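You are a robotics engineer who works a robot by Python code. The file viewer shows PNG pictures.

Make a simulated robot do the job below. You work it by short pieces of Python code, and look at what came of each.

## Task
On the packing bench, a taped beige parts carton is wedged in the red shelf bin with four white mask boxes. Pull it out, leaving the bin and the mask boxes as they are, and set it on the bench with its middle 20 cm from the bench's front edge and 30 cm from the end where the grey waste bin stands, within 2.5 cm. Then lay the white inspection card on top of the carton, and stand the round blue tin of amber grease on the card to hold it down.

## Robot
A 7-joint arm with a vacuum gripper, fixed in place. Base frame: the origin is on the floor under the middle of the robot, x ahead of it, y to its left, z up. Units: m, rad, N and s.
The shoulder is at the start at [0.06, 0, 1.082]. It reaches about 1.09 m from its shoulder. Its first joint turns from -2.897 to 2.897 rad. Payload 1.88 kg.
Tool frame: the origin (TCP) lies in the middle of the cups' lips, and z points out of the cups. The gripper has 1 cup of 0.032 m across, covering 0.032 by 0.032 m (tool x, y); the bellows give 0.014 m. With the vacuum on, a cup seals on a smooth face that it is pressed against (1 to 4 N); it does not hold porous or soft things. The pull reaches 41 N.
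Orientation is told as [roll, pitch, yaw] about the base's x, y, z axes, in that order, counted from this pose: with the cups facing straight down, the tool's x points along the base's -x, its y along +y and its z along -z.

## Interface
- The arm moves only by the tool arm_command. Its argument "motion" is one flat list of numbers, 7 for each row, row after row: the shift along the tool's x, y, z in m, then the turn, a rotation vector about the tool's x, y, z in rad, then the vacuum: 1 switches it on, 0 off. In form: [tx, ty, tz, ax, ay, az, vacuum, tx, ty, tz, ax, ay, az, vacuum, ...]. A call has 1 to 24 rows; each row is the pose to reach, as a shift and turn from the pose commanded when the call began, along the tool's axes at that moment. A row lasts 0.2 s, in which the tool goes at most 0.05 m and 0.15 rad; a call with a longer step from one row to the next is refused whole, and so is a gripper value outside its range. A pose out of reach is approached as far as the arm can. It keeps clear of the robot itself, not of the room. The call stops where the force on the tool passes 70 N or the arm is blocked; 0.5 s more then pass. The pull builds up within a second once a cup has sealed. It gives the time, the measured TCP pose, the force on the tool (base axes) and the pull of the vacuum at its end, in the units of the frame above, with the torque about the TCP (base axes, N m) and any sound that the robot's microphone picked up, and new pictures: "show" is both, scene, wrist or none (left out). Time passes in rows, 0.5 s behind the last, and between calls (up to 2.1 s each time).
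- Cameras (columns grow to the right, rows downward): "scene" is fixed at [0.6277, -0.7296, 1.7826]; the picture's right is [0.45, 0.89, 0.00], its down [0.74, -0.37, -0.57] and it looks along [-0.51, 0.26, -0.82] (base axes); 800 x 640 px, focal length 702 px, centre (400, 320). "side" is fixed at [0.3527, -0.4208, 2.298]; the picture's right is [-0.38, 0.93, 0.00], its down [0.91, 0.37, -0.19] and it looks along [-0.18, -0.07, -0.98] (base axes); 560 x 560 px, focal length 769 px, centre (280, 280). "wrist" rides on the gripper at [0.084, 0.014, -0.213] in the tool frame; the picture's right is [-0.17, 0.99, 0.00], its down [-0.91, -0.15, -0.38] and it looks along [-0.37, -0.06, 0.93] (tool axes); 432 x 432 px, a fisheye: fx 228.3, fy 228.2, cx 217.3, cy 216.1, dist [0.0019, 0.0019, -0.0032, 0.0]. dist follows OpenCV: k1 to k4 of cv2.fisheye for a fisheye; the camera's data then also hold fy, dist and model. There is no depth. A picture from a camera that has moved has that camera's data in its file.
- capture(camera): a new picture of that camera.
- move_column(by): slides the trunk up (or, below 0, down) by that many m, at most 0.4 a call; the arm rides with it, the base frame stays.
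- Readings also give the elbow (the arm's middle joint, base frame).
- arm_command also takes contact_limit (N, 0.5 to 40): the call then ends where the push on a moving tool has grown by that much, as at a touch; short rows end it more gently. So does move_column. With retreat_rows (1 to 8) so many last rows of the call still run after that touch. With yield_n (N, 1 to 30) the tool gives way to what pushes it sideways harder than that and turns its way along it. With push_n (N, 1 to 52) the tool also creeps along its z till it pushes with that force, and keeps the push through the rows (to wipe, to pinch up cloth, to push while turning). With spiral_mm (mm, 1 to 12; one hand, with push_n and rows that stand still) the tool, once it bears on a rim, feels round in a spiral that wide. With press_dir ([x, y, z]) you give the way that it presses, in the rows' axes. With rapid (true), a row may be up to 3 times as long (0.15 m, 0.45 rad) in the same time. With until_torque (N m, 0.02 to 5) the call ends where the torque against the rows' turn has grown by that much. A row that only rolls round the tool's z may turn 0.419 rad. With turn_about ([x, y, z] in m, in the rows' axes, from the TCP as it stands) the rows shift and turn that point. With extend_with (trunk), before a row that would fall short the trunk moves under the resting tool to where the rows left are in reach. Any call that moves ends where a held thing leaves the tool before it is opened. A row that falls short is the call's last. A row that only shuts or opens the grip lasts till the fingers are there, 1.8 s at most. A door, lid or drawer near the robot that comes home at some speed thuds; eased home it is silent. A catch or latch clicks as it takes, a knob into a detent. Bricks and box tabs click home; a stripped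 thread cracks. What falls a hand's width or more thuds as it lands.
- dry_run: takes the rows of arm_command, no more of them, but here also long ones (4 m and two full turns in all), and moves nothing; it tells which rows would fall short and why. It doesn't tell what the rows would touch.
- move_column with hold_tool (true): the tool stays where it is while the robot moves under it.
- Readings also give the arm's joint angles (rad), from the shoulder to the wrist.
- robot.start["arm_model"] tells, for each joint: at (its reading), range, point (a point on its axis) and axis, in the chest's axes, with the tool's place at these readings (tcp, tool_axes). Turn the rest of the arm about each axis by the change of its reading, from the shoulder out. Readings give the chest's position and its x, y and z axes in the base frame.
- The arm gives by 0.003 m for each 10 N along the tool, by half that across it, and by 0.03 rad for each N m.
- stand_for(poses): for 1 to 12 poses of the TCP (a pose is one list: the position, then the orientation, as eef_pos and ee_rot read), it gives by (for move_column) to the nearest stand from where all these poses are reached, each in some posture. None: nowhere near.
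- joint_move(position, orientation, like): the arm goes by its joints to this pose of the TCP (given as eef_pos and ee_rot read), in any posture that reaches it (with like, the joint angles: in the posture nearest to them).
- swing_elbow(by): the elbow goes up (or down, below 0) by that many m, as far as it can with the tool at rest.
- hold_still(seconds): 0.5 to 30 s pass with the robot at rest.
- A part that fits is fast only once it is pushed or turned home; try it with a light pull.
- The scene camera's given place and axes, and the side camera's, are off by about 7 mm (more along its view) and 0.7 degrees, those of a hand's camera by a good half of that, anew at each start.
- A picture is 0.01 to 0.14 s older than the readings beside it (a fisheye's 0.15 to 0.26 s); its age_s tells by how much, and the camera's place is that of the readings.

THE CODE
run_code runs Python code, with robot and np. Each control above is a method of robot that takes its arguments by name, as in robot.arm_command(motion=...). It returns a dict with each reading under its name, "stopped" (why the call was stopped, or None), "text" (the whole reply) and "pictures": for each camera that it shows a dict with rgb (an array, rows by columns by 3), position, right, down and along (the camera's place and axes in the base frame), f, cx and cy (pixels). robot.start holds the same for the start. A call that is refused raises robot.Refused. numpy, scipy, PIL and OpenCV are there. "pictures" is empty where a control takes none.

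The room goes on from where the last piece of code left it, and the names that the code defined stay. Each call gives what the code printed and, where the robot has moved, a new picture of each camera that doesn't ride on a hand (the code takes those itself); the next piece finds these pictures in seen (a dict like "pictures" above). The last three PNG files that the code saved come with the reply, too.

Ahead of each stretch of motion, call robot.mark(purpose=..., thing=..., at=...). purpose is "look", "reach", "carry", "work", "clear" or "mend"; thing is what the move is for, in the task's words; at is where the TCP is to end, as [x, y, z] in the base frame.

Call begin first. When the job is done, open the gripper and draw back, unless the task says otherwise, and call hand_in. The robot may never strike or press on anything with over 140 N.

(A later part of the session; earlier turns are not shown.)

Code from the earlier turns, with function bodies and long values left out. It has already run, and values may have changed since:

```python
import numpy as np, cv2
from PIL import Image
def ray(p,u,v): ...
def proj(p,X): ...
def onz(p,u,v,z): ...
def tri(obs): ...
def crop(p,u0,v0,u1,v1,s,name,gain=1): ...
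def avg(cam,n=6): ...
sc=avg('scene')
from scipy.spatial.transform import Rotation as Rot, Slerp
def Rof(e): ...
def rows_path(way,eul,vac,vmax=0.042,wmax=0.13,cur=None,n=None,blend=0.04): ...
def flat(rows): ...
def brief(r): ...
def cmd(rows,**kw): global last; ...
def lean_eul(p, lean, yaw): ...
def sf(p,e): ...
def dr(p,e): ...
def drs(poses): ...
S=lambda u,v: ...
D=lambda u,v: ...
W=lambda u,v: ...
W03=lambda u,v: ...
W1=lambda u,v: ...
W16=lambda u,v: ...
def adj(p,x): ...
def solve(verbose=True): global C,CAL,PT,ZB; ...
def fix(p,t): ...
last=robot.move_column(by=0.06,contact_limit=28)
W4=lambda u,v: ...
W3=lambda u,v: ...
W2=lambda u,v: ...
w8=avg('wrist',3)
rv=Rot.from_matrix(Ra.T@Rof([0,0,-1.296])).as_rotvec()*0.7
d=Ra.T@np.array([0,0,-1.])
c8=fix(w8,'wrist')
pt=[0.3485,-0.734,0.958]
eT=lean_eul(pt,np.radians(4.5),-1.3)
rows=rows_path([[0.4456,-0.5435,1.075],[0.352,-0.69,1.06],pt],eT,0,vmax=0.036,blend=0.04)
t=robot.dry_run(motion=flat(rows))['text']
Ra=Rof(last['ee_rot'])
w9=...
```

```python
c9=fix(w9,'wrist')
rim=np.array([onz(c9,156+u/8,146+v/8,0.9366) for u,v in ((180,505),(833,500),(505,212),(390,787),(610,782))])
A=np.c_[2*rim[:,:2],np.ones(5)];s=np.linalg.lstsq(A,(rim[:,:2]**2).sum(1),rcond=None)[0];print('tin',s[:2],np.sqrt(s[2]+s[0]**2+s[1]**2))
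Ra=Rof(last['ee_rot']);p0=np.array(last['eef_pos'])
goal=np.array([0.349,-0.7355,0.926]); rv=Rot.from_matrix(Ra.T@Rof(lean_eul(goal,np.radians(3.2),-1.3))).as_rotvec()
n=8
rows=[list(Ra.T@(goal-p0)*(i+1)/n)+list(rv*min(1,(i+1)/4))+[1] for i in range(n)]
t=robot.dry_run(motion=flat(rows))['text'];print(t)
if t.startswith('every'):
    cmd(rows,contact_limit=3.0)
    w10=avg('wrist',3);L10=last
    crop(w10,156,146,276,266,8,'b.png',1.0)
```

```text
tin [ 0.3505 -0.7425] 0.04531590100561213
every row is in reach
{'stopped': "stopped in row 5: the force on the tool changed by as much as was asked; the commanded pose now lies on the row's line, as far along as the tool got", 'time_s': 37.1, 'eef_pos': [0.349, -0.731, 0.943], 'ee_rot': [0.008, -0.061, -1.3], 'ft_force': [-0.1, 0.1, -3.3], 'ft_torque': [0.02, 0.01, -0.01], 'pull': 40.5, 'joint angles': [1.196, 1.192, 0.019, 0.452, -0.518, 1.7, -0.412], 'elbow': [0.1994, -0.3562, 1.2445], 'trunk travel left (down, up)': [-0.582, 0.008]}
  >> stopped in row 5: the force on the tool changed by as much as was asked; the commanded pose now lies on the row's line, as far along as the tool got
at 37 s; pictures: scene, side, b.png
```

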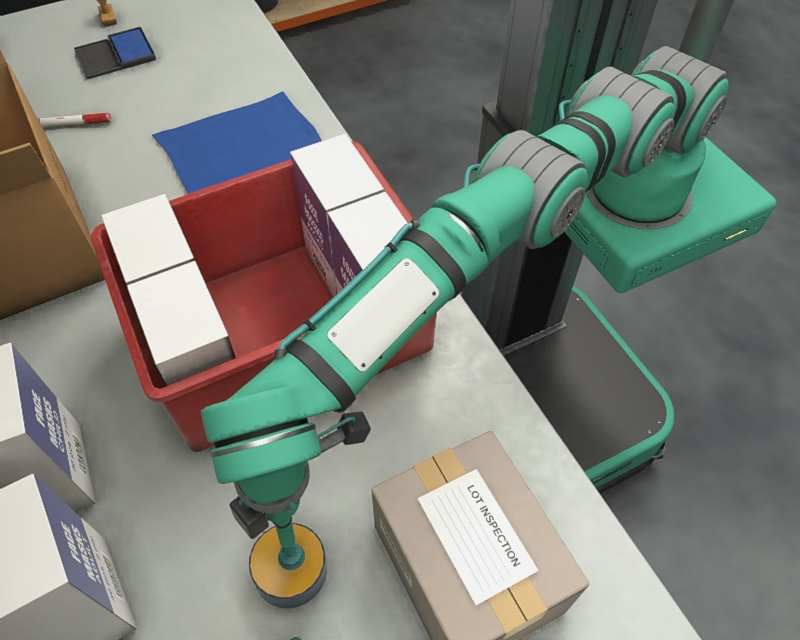

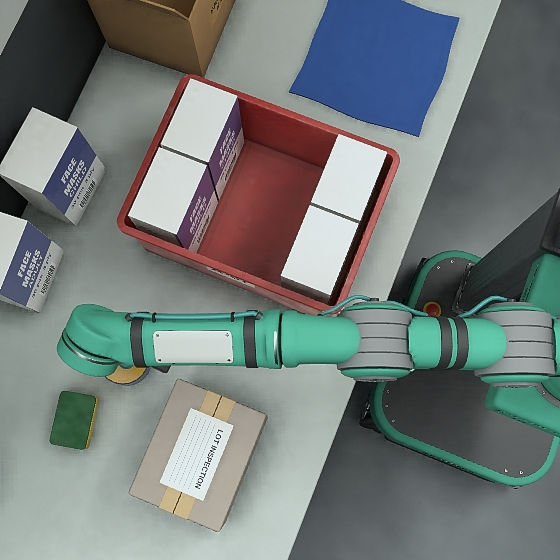

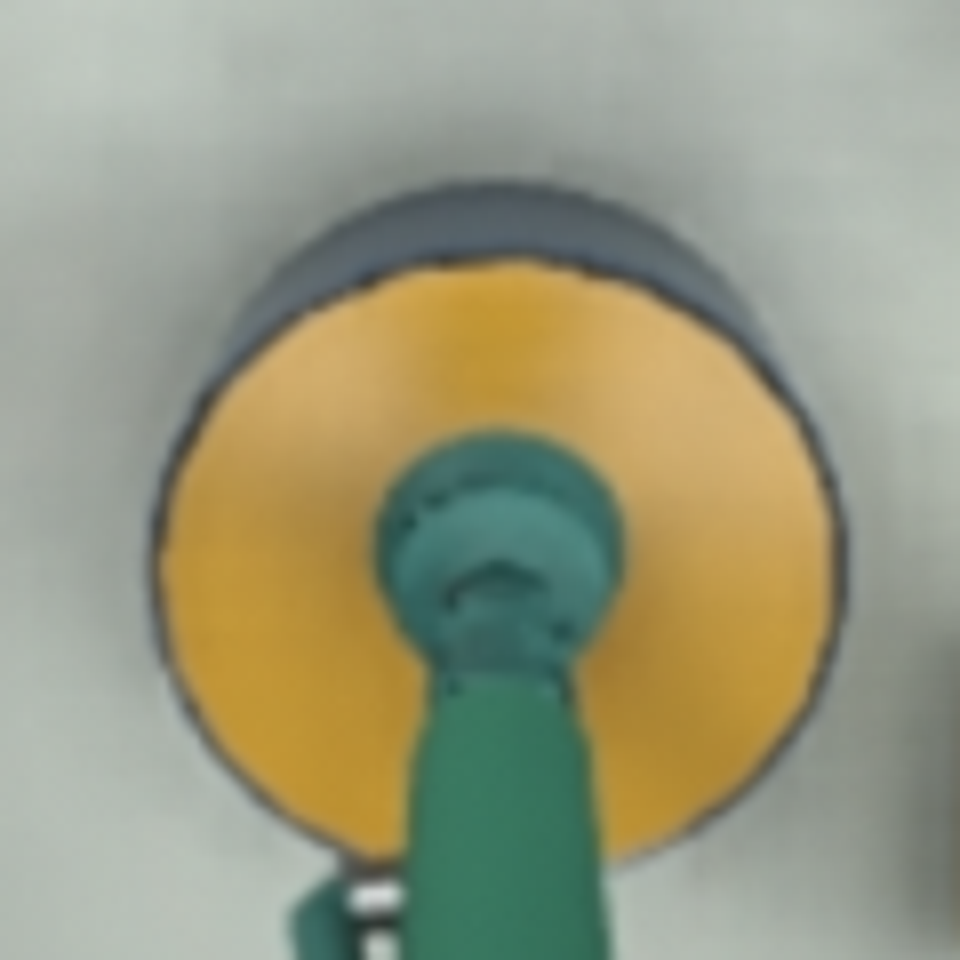

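```python
c10=fix(w10,'wrist')
def fit_tin(cam,top,bot,x0,fixed={}):
    # x: centre of top (3), tilt (2), radius, height
    def ring(c,n,r):
        a=np.cross(n,[1,0,0]);a/=np.linalg.norm(a);b=np.cross(n,a);t=np.linspace(0,2*np.pi,720)
        return np.array([proj(cam,c+r*(np.cos(q)*a+np.sin(q)*b)) for q in t])
    return ring
ring=fit_tin(c10,None,None,None)
Ra=Rof(last['ee_rot'])
def crop8(P): return (P-[156,146])*8
for name,cam,zt,n in (('before',c9,0.943,np.array([0,0,1.])),('level',c10,0.943,np.array([0,0,1.])),('with cup',c10,0.944,-Ra[:,2])):
    rg=fit_tin(cam,None,None,None)
    pts_=((180,505),(833,500),(505,212),(390,787),(610,782)) if name=='before' else ((150,560),(850,560),(505,255),(375,872),(620,868))
    rim=np.array([onz(cam,156+u/8,146+v/8,zt) for u,v in pts_]);A=np.c_[2*rim[:,:2],np.ones(5)];s=np.linalg.lstsq(A,(rim[:,:2]**2).sum(1),rcond=None)[0];r=np.sqrt(s[2]+s[0]**2+s[1]**2)
    c=np.r_[s[:2],zt];T=crop8(rg(c,n,r));B=crop8(rg(c-n*0.039,n,r));print(name,c,r,T[:,1].min(),B[:,1].min(),T[:,1].min()-B[:,1].min())
eC=last['ee_rot']
rows=rows_path([[0.345,-0.722,0.985],[0.335,-0.688,1.108],[0.445,-0.538,1.11],[0.445,-0.538,1.092]],eC,1,vmax=0.032,blend=0.03)
print(len(rows),robot.dry_run(motion=flat(rows))['text'])
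print(np.array([np.array(last['eef_pos'])+Ra@np.array(r[:3]) for r in rows]))
```

```text
before [ 0.35   -0.7395  0.943 ] 0.04404369694690241 210.84608758712557 140.63145436340596 70.2146332237196
level [ 0.3493 -0.74    0.943 ] 0.045262369809410244 256.9181104931606 179.56251377853232 77.35559671462829
with cup [ 0.3492 -0.7395  0.944 ] 0.04504451251183666 251.43373388418627 191.34987579271933 60.08385809146694
14 every row is in reach
[[ 0.3483 -0.7294  0.9507]
 [ 0.3463 -0.7248  0.9716]
 [ 0.3438 -0.7178  0.9999]
 [ 0.3414 -0.7098  1.0292]
 [ 0.339  -0.7017  1.0584]
 [ 0.3371 -0.6931  1.0874]
 [ 0.3461 -0.6734  1.1068]
 [ 0.3637 -0.6488  1.1085]
 [ 0.3817 -0.6243  1.1088]
 [ 0.3997 -0.5998  1.1092]
 [ 0.4176 -0.5753  1.1095]
 [ 0.435  -0.5517  1.1092]
 [ 0.445  -0.538   1.0999]
 [ 0.445  -0.538   1.092 ]]
at 37 s; pictures: scene, side
```

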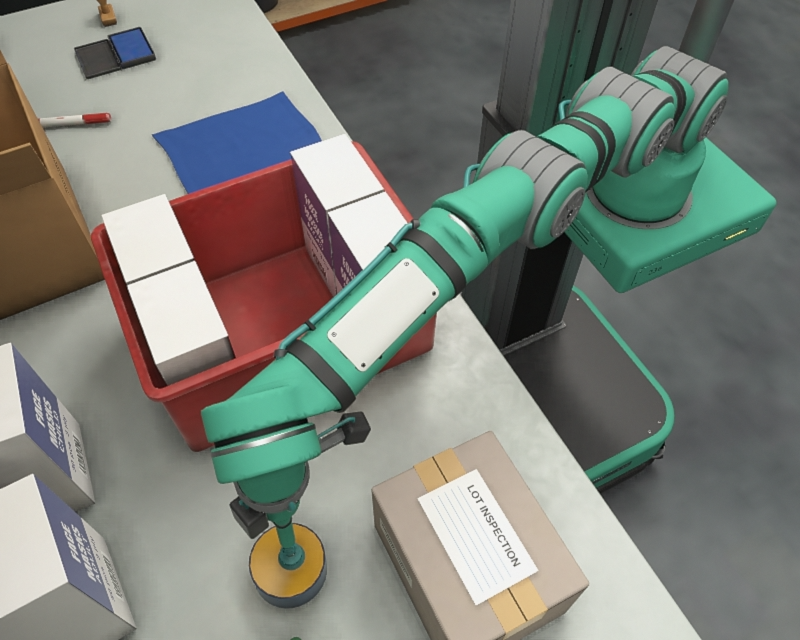

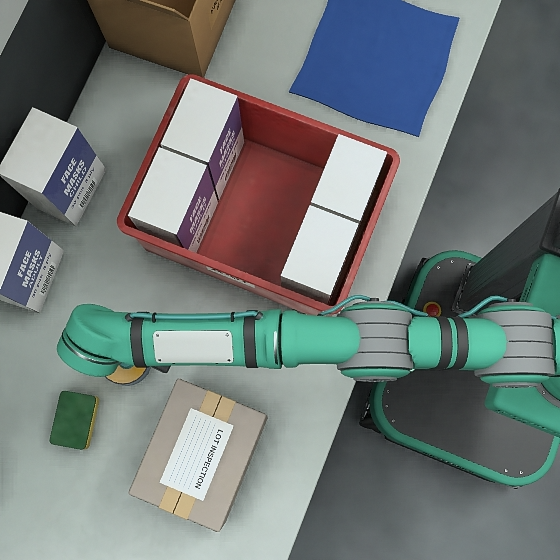

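```python
rows=rows_path([[0.345,-0.724,0.985],[0.335,-0.690,1.108],[0.445,-0.535,1.11],[0.445,-0.535,1.092]],eC,1,vmax=0.032,blend=0.03)
t=robot.dry_run(motion=flat(rows))['text'];print(t)
if t.startswith('every'):
    robot.mark(purpose="carry",thing="round blue tin of amber grease",at=[0.445,-0.535,1.071])
    cmd(rows)
    w11=avg('wrist',4);L11=last;sc11=avg('scene',3)
    crop(w11,108,108,324,324,5,'b.png',1.0)
    crop(sc11,380,440,600,640,5,'a.png',1.0)
```

```text
every row is in reach
{'stopped': None, 'time_s': 41.1, 'eef_pos': [0.446, -0.5373, 1.0905], 'ee_rot': [0.008, -0.057, -1.302], 'ft_force': [-0.5, 0.3, -3.0], 'ft_torque': [0.02, 0.01, -0.02], 'pull': 41.0, 'joint angles': [0.944, 0.529, 0.204, 1.033, -0.476, 1.571, -0.105], 'elbow': [0.2147, -0.2142, 1.4327], 'trunk travel left (down, up)': [-0.582, 0.008]}
at 41 s; pictures: scene, side, b.png, a.png
```

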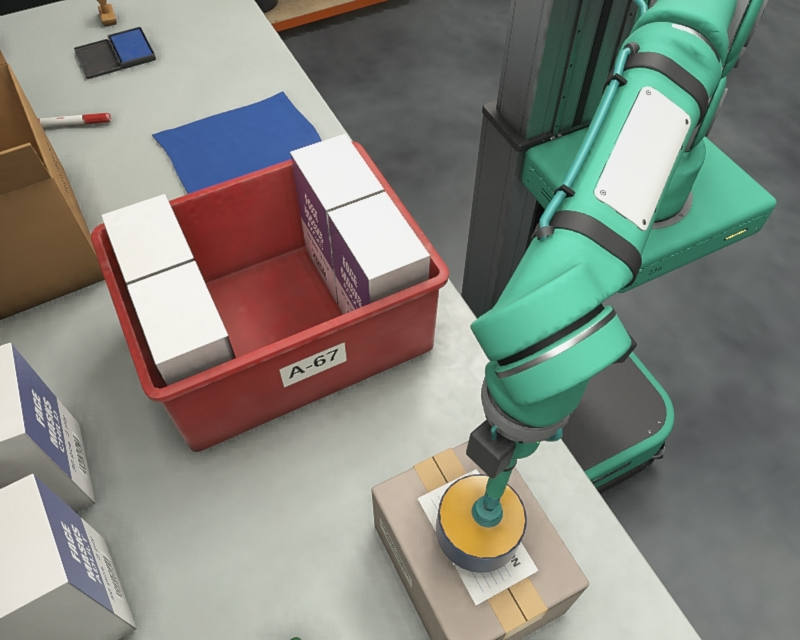

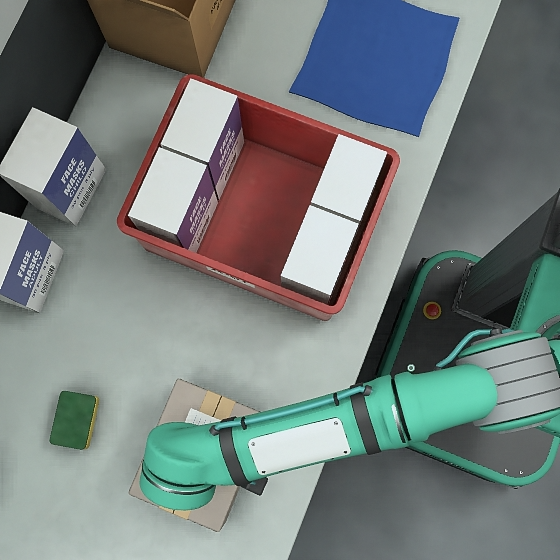

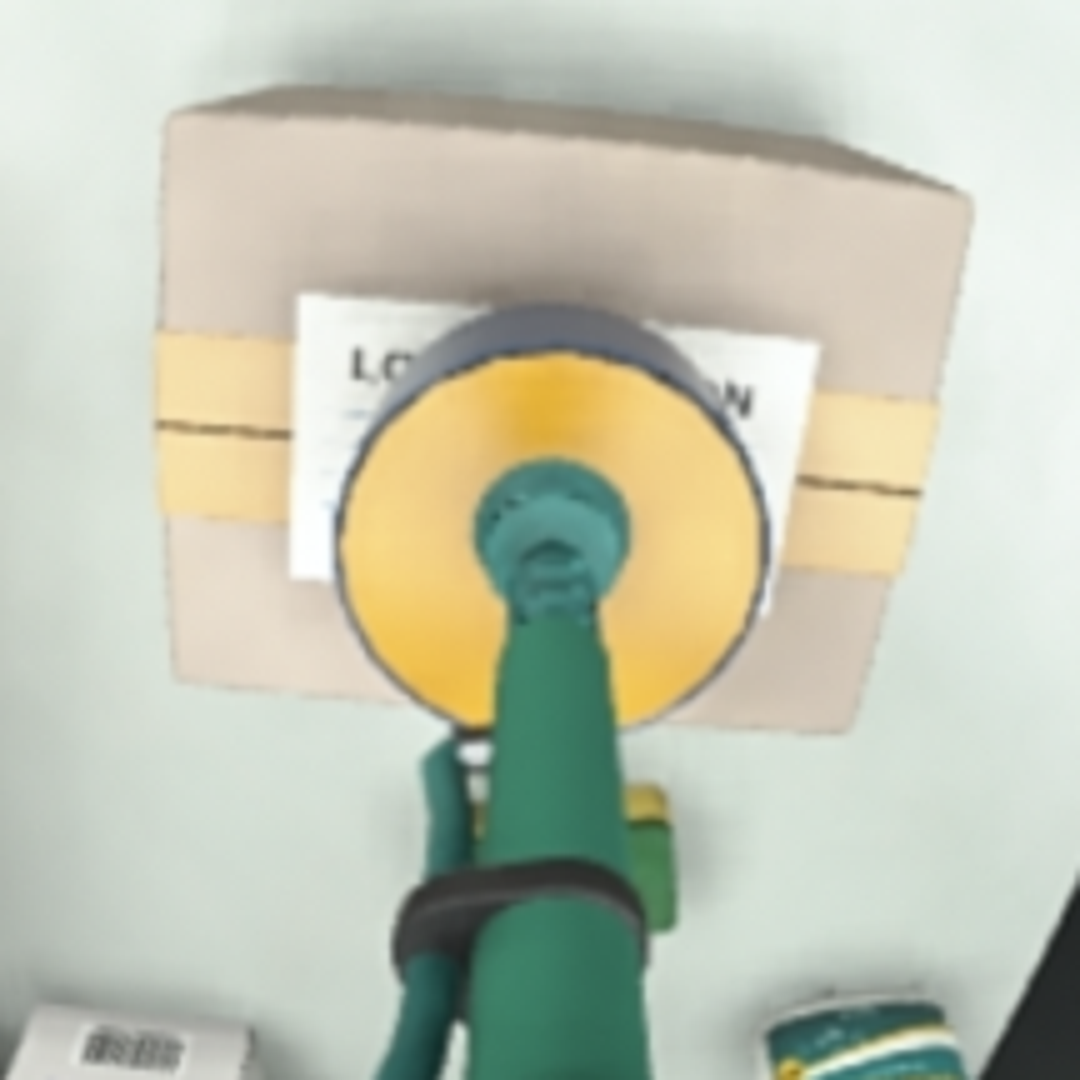

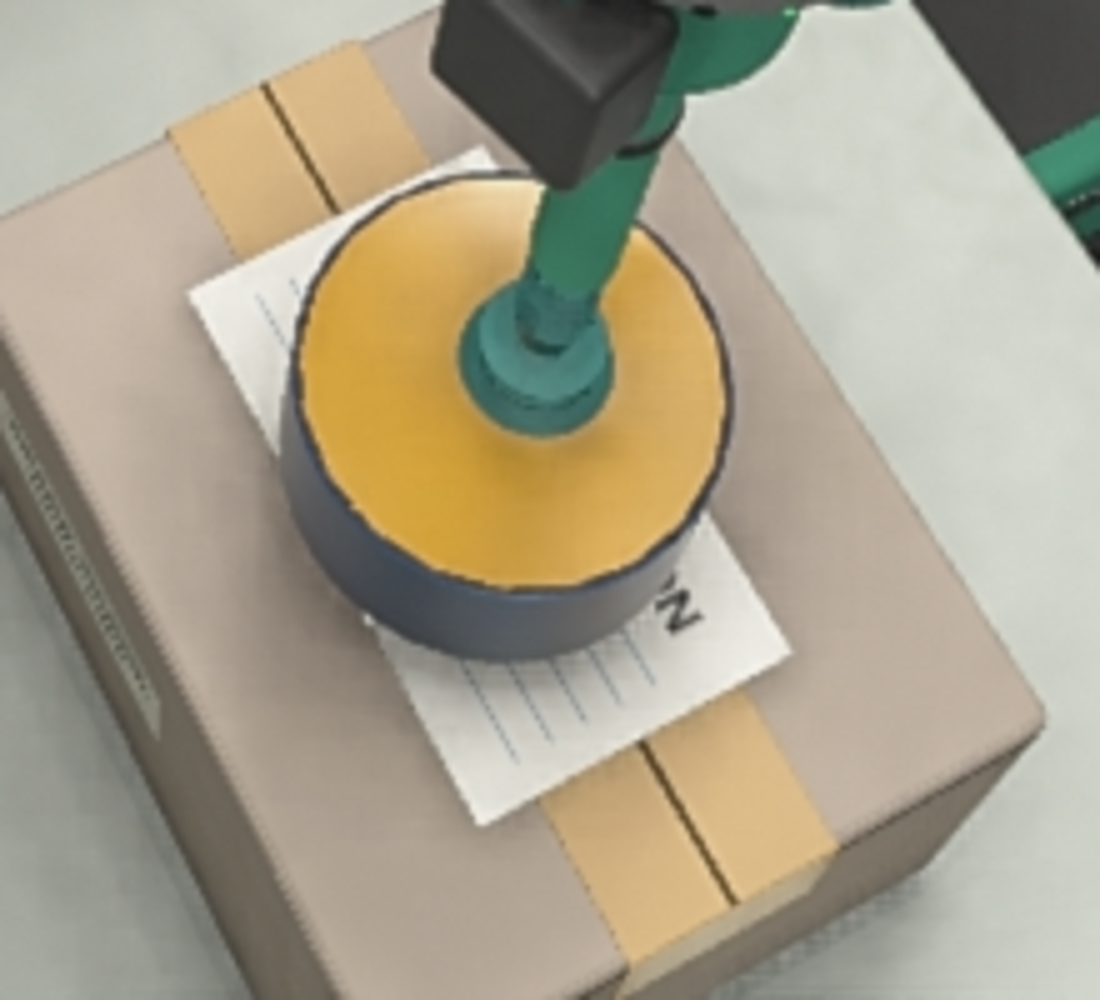

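```python
c11=fix(w11,'wrist')
cardc=np.array([onz(c11,108+u/5,108+v/5,1.03) for u,v in ((299,294),(821,343),(767,613),(290,577))]);print(cardc,cardc.mean(0))
Ra=Rof(last['ee_rot']);d=Ra.T@np.array([0,0,-1.]); side=Ra.T@np.array([-0.0005,0.002,0])
rows=[list(d*0.004*(i+1)+side*min(1,(i+1)/2))+[0,0,0,1] for i in range(9)]
cmd(rows,contact_limit=4.0)
sc12=avg('scene',3);crop(sc12,380,440,600,640,5,'a.png',1.0)
```

```text
[[ 0.382  -0.5069  1.03  ]
 [ 0.51   -0.5069  1.03  ]
 [ 0.5097 -0.583   1.03  ]
 [ 0.3809 -0.5837  1.03  ]] [ 0.4457 -0.5451  1.03  ]
{'stopped': "stopped in row 7: the force on the tool changed by as much as was asked; the commanded pose now lies on the row's line, as far along as the tool got", 'time_s': 42.9, 'eef_pos': [0.4453, -0.5368, 1.0747], 'ee_rot': [0.008, -0.057, -1.302], 'ft_force': [-0.2, 0.5, -1.6], 'ft_torque': [0.05, 0.03, 0.01], 'pull': 40.8, 'joint angles': [0.941, 0.518, 0.23, 1.058, -0.456, 1.52, -0.08], 'elbow': [0.2138, -0.2125, 1.43], 'trunk travel left (down, up)': [-0.583, 0.007]}
  >> stopped in row 7: the force on the tool changed by as much as was asked; the commanded pose now lies on the row's line, as far along as the tool got
at 43 s; pictures: scene, side, a.png
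```

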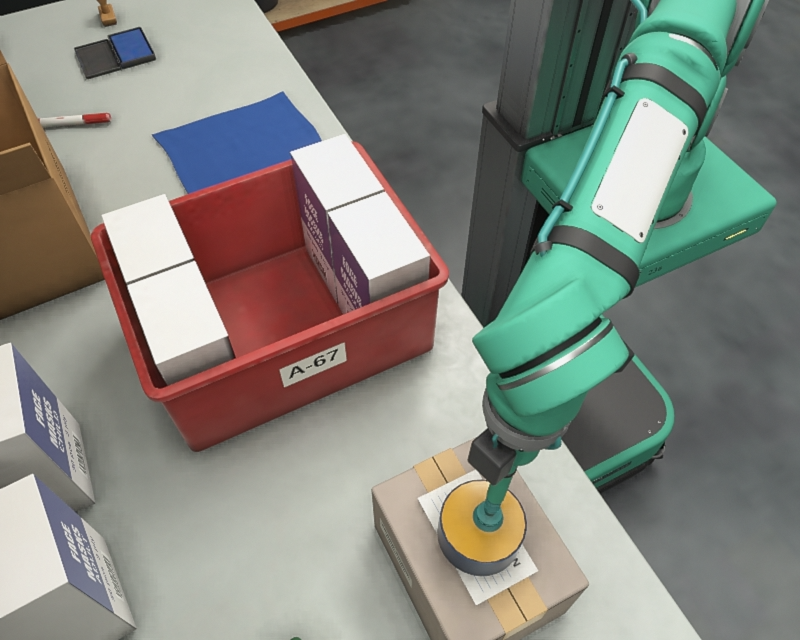

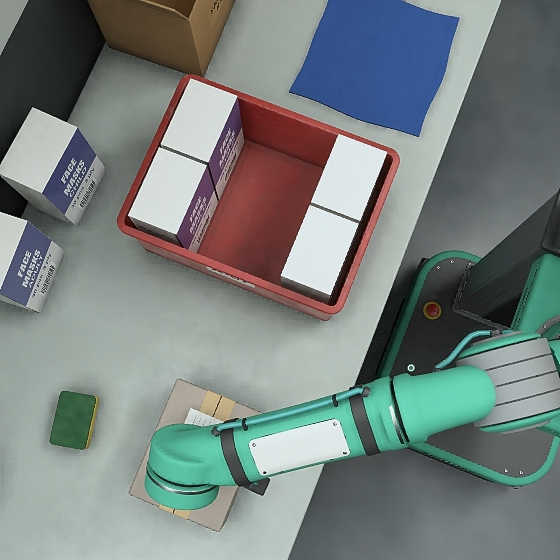

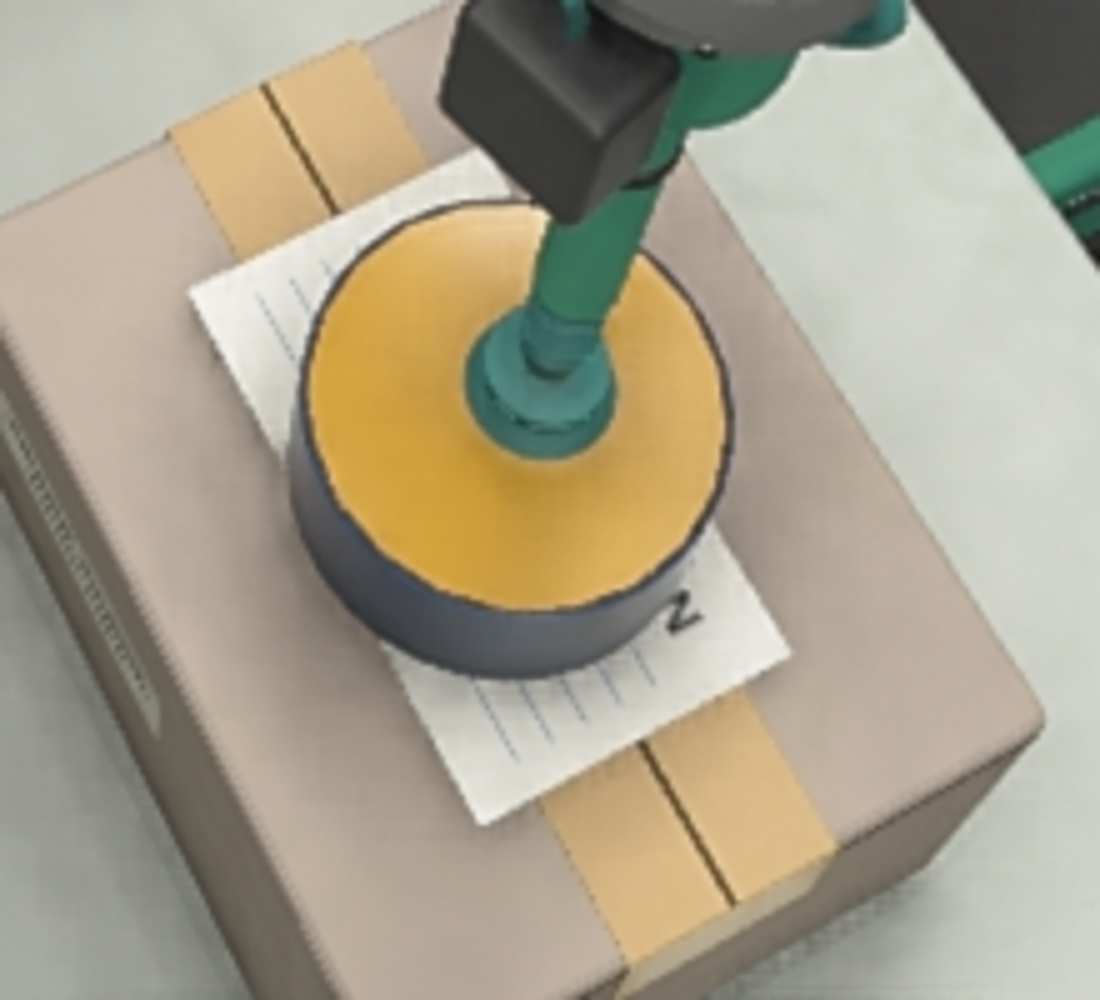

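```python
robot.mark(purpose="clear",thing="round blue tin of amber grease",at=[0.36,-0.40,1.22])
cmd([[0,0,0.001,0,0,0,1],[0,0,0.001,0,0,0,0],[0,0,0.001,0,0,0,0]])
if last['pull']<2:
    rows=rows_path([[0.443,-0.533,1.14],[0.36,-0.40,1.22]],[0,0,-1.3],0,vmax=0.04,blend=0.04)
    print(robot.dry_run(motion=flat(rows))['text'])
    cmd(rows)
    w12=avg('wrist',6);L12=last;sc13=avg('scene',4);sd13=avg('side',4)
    crop(w12,0,0,432,432,3,'c.png',1.0)
    crop(sc13,360,420,620,640,5,'a.png',1.0)
    df=np.abs(sc13['rgb'].astype(int)-sc['rgb'].astype(int)).max(2)
    Image.fromarray(np.clip(df*4,0,255).astype(np.uint8)).save('b.png')
```

```text
{'stopped': None, 'time_s': 44.6, 'eef_pos': [0.4454, -0.5355, 1.0724], 'ee_rot': [0.008, -0.057, -1.302], 'ft_force': [0.4, 0.0, -0.1], 'ft_torque': [0.02, 0.0, -0.01], 'pull': 0.1, 'joint angles': [0.942, 0.511, 0.234, 1.066, -0.454, 1.515, -0.08], 'elbow': [0.2137, -0.2111, 1.4327], 'trunk travel left (down, up)': [-0.583, 0.007]}
every row is in reach
{'stopped': None, 'time_s': 46.9, 'eef_pos': [0.3583, -0.3987, 1.2201], 'ee_rot': [0.0, -0.007, -1.301], 'ft_force': [0.3, 0.6, 0.1], 'ft_torque': [0.01, 0.0, -0.02], 'pull': 0.1, 'joint angles': [0.927, 0.098, 0.183, 1.365, -0.565, 1.799, -0.19], 'elbow': [0.1287, -0.0919, 1.5195], 'trunk travel left (down, up)': [-0.583, 0.007]}
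at 47 s; pictures: scene, side, c.png, a.png, b.png
```

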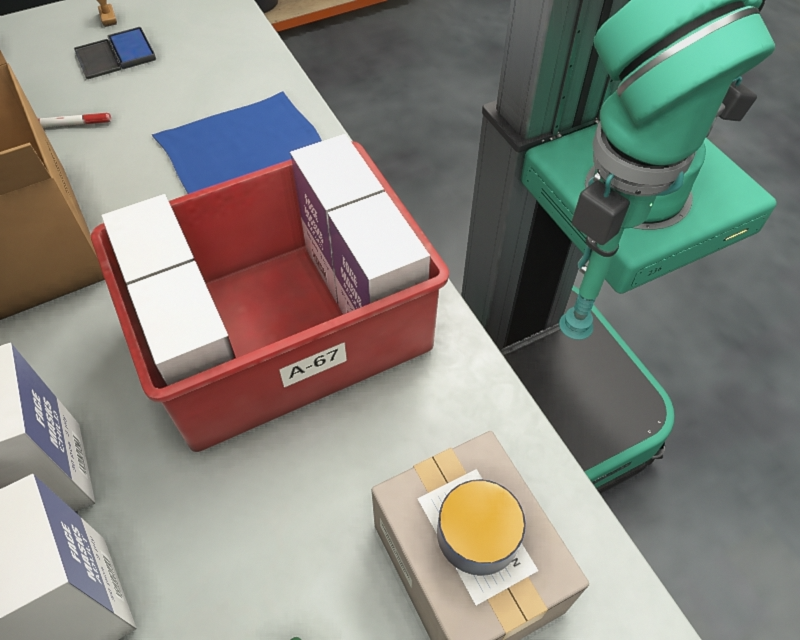

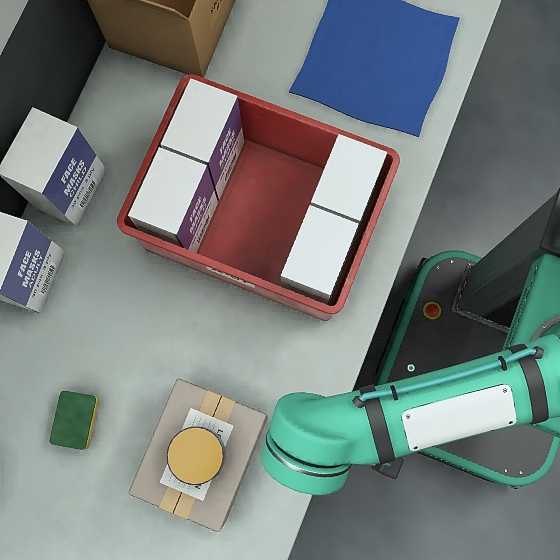

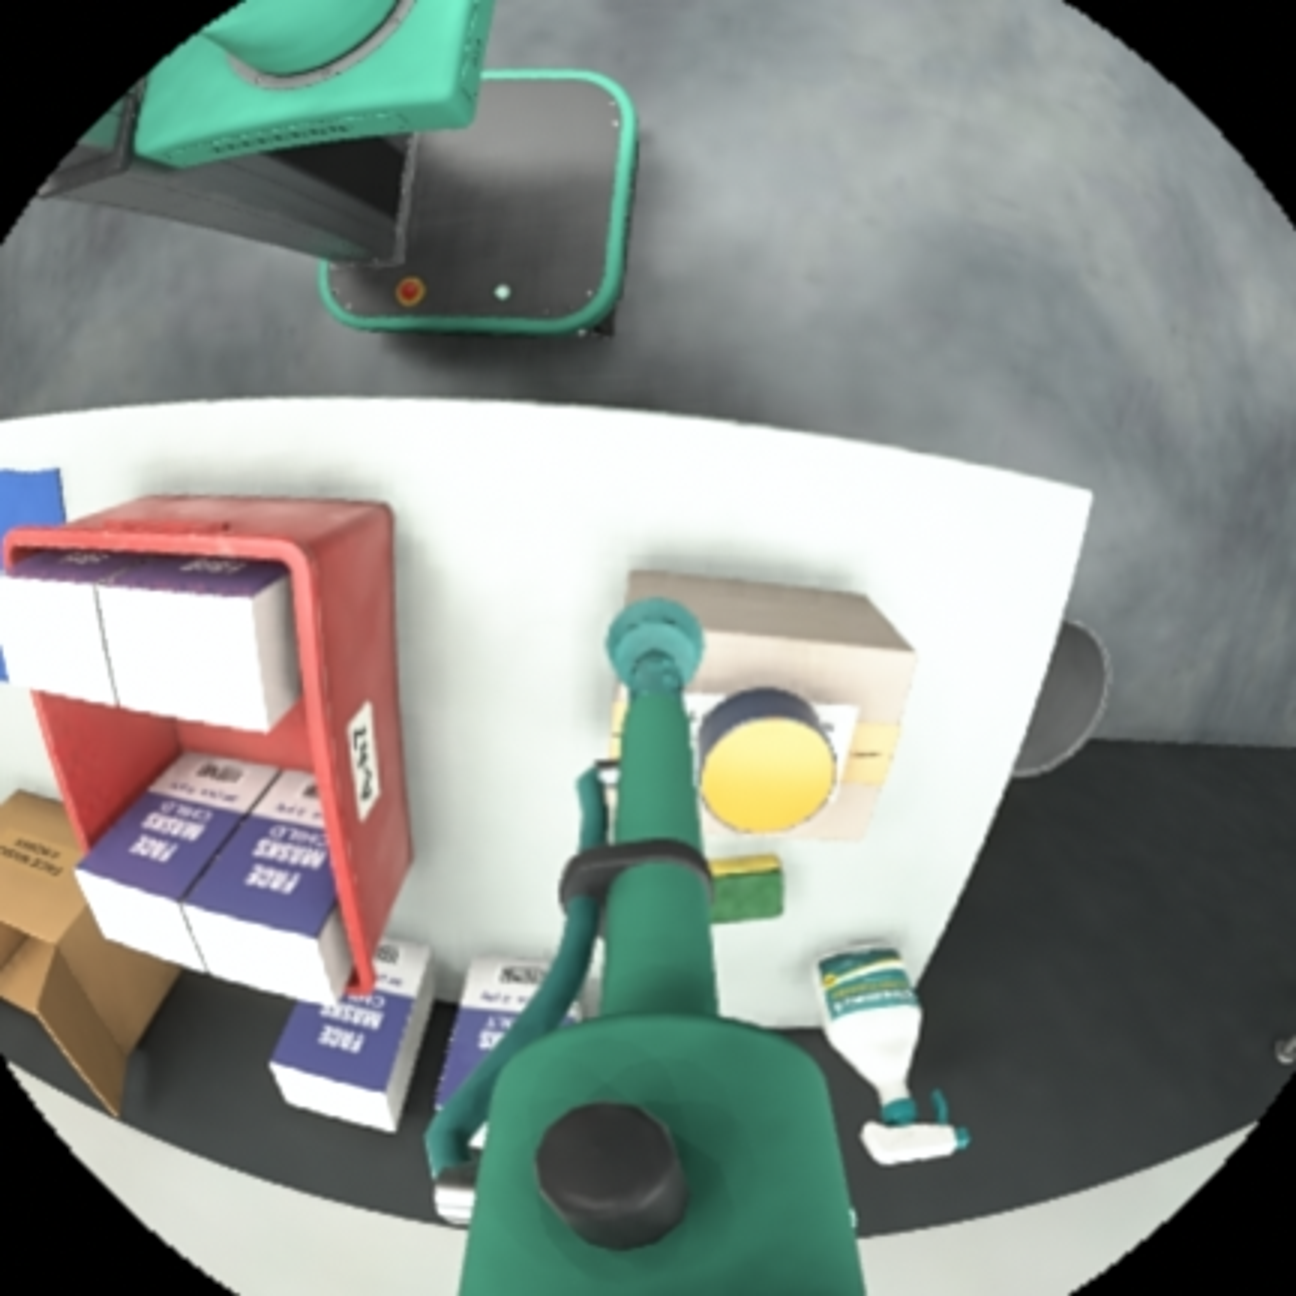

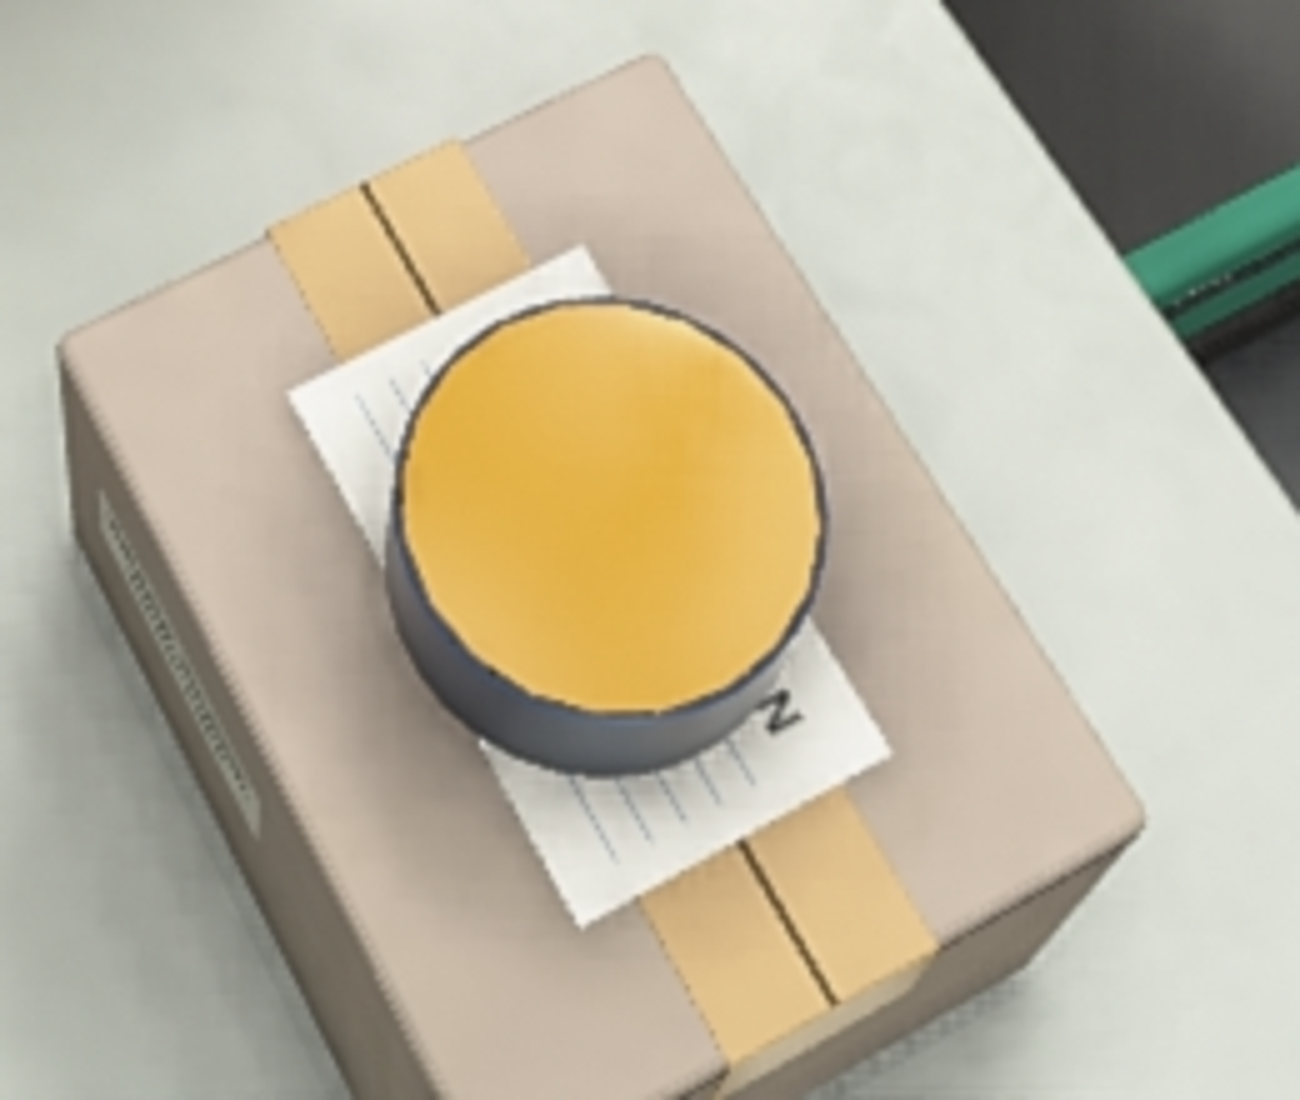

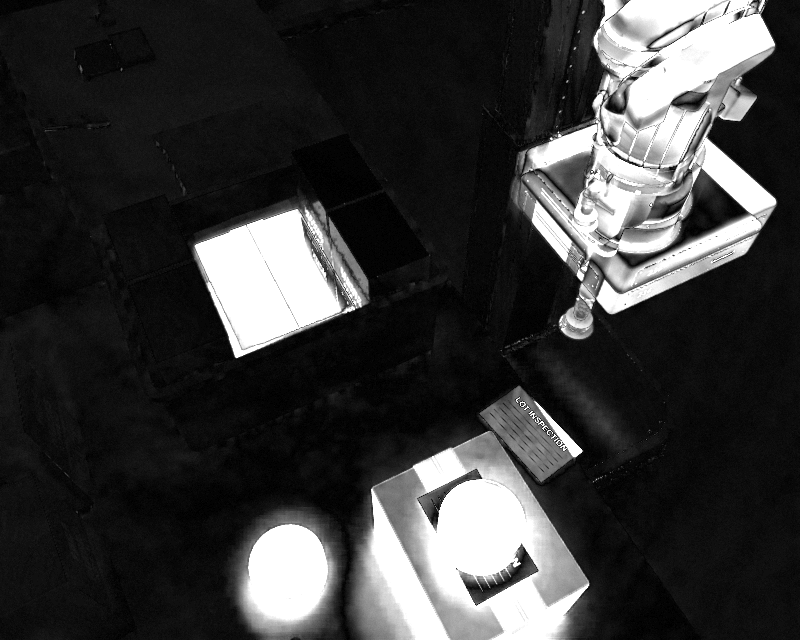

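```python
c12=fix(w12,'wrist')
cor=onz(c12,1093/3,492/3,ZB);e=onz(c12,1060/3,620/3,ZB);f=onz(c12,750/3,422/3,ZB)
b1=onz(c12,630/3,571/3,ZB);b2=onz(c12,866/3,595/3,ZB)
m=(onz(C['sc'],360+364/5,420+184/5,1.031)+onz(C['sc'],360+836/5,420+1005/5,1.031))/2
print(cor,e,f,b1,b2,m)
print('wrist: from end',e[0]-(b1[0]+b2[0])/2,'from front',f[1]-((b1[1]+b2[1])/2-0.079))
print('scene: from end',e[0]-m[0],'from front',onz(C['sc'],360+1300/5,420+515/5,ZB)[1]-m[1])
print('tin',onz(C['sc'],360+611/5,420+506/5,1.072))
```

```text
[ 0.7442 -0.3398  0.9049] [ 0.7432 -0.4624  0.9049] [ 0.4251 -0.3367  0.9049] [ 0.3457 -0.4649  0.9049] [ 0.5424 -0.4634  0.9049] [ 0.4439 -0.543   1.031 ]
wrist: from end 0.29908917849974104 from front 0.20652047760540793
scene: from end 0.29924212977459086 from front 0.19946680199696587
tin [ 0.4451 -0.5415  1.072 ]
at 47 s; pictures: none, as the robot has not moved
```

Request:
hand_in()

```text
Handed in.
```

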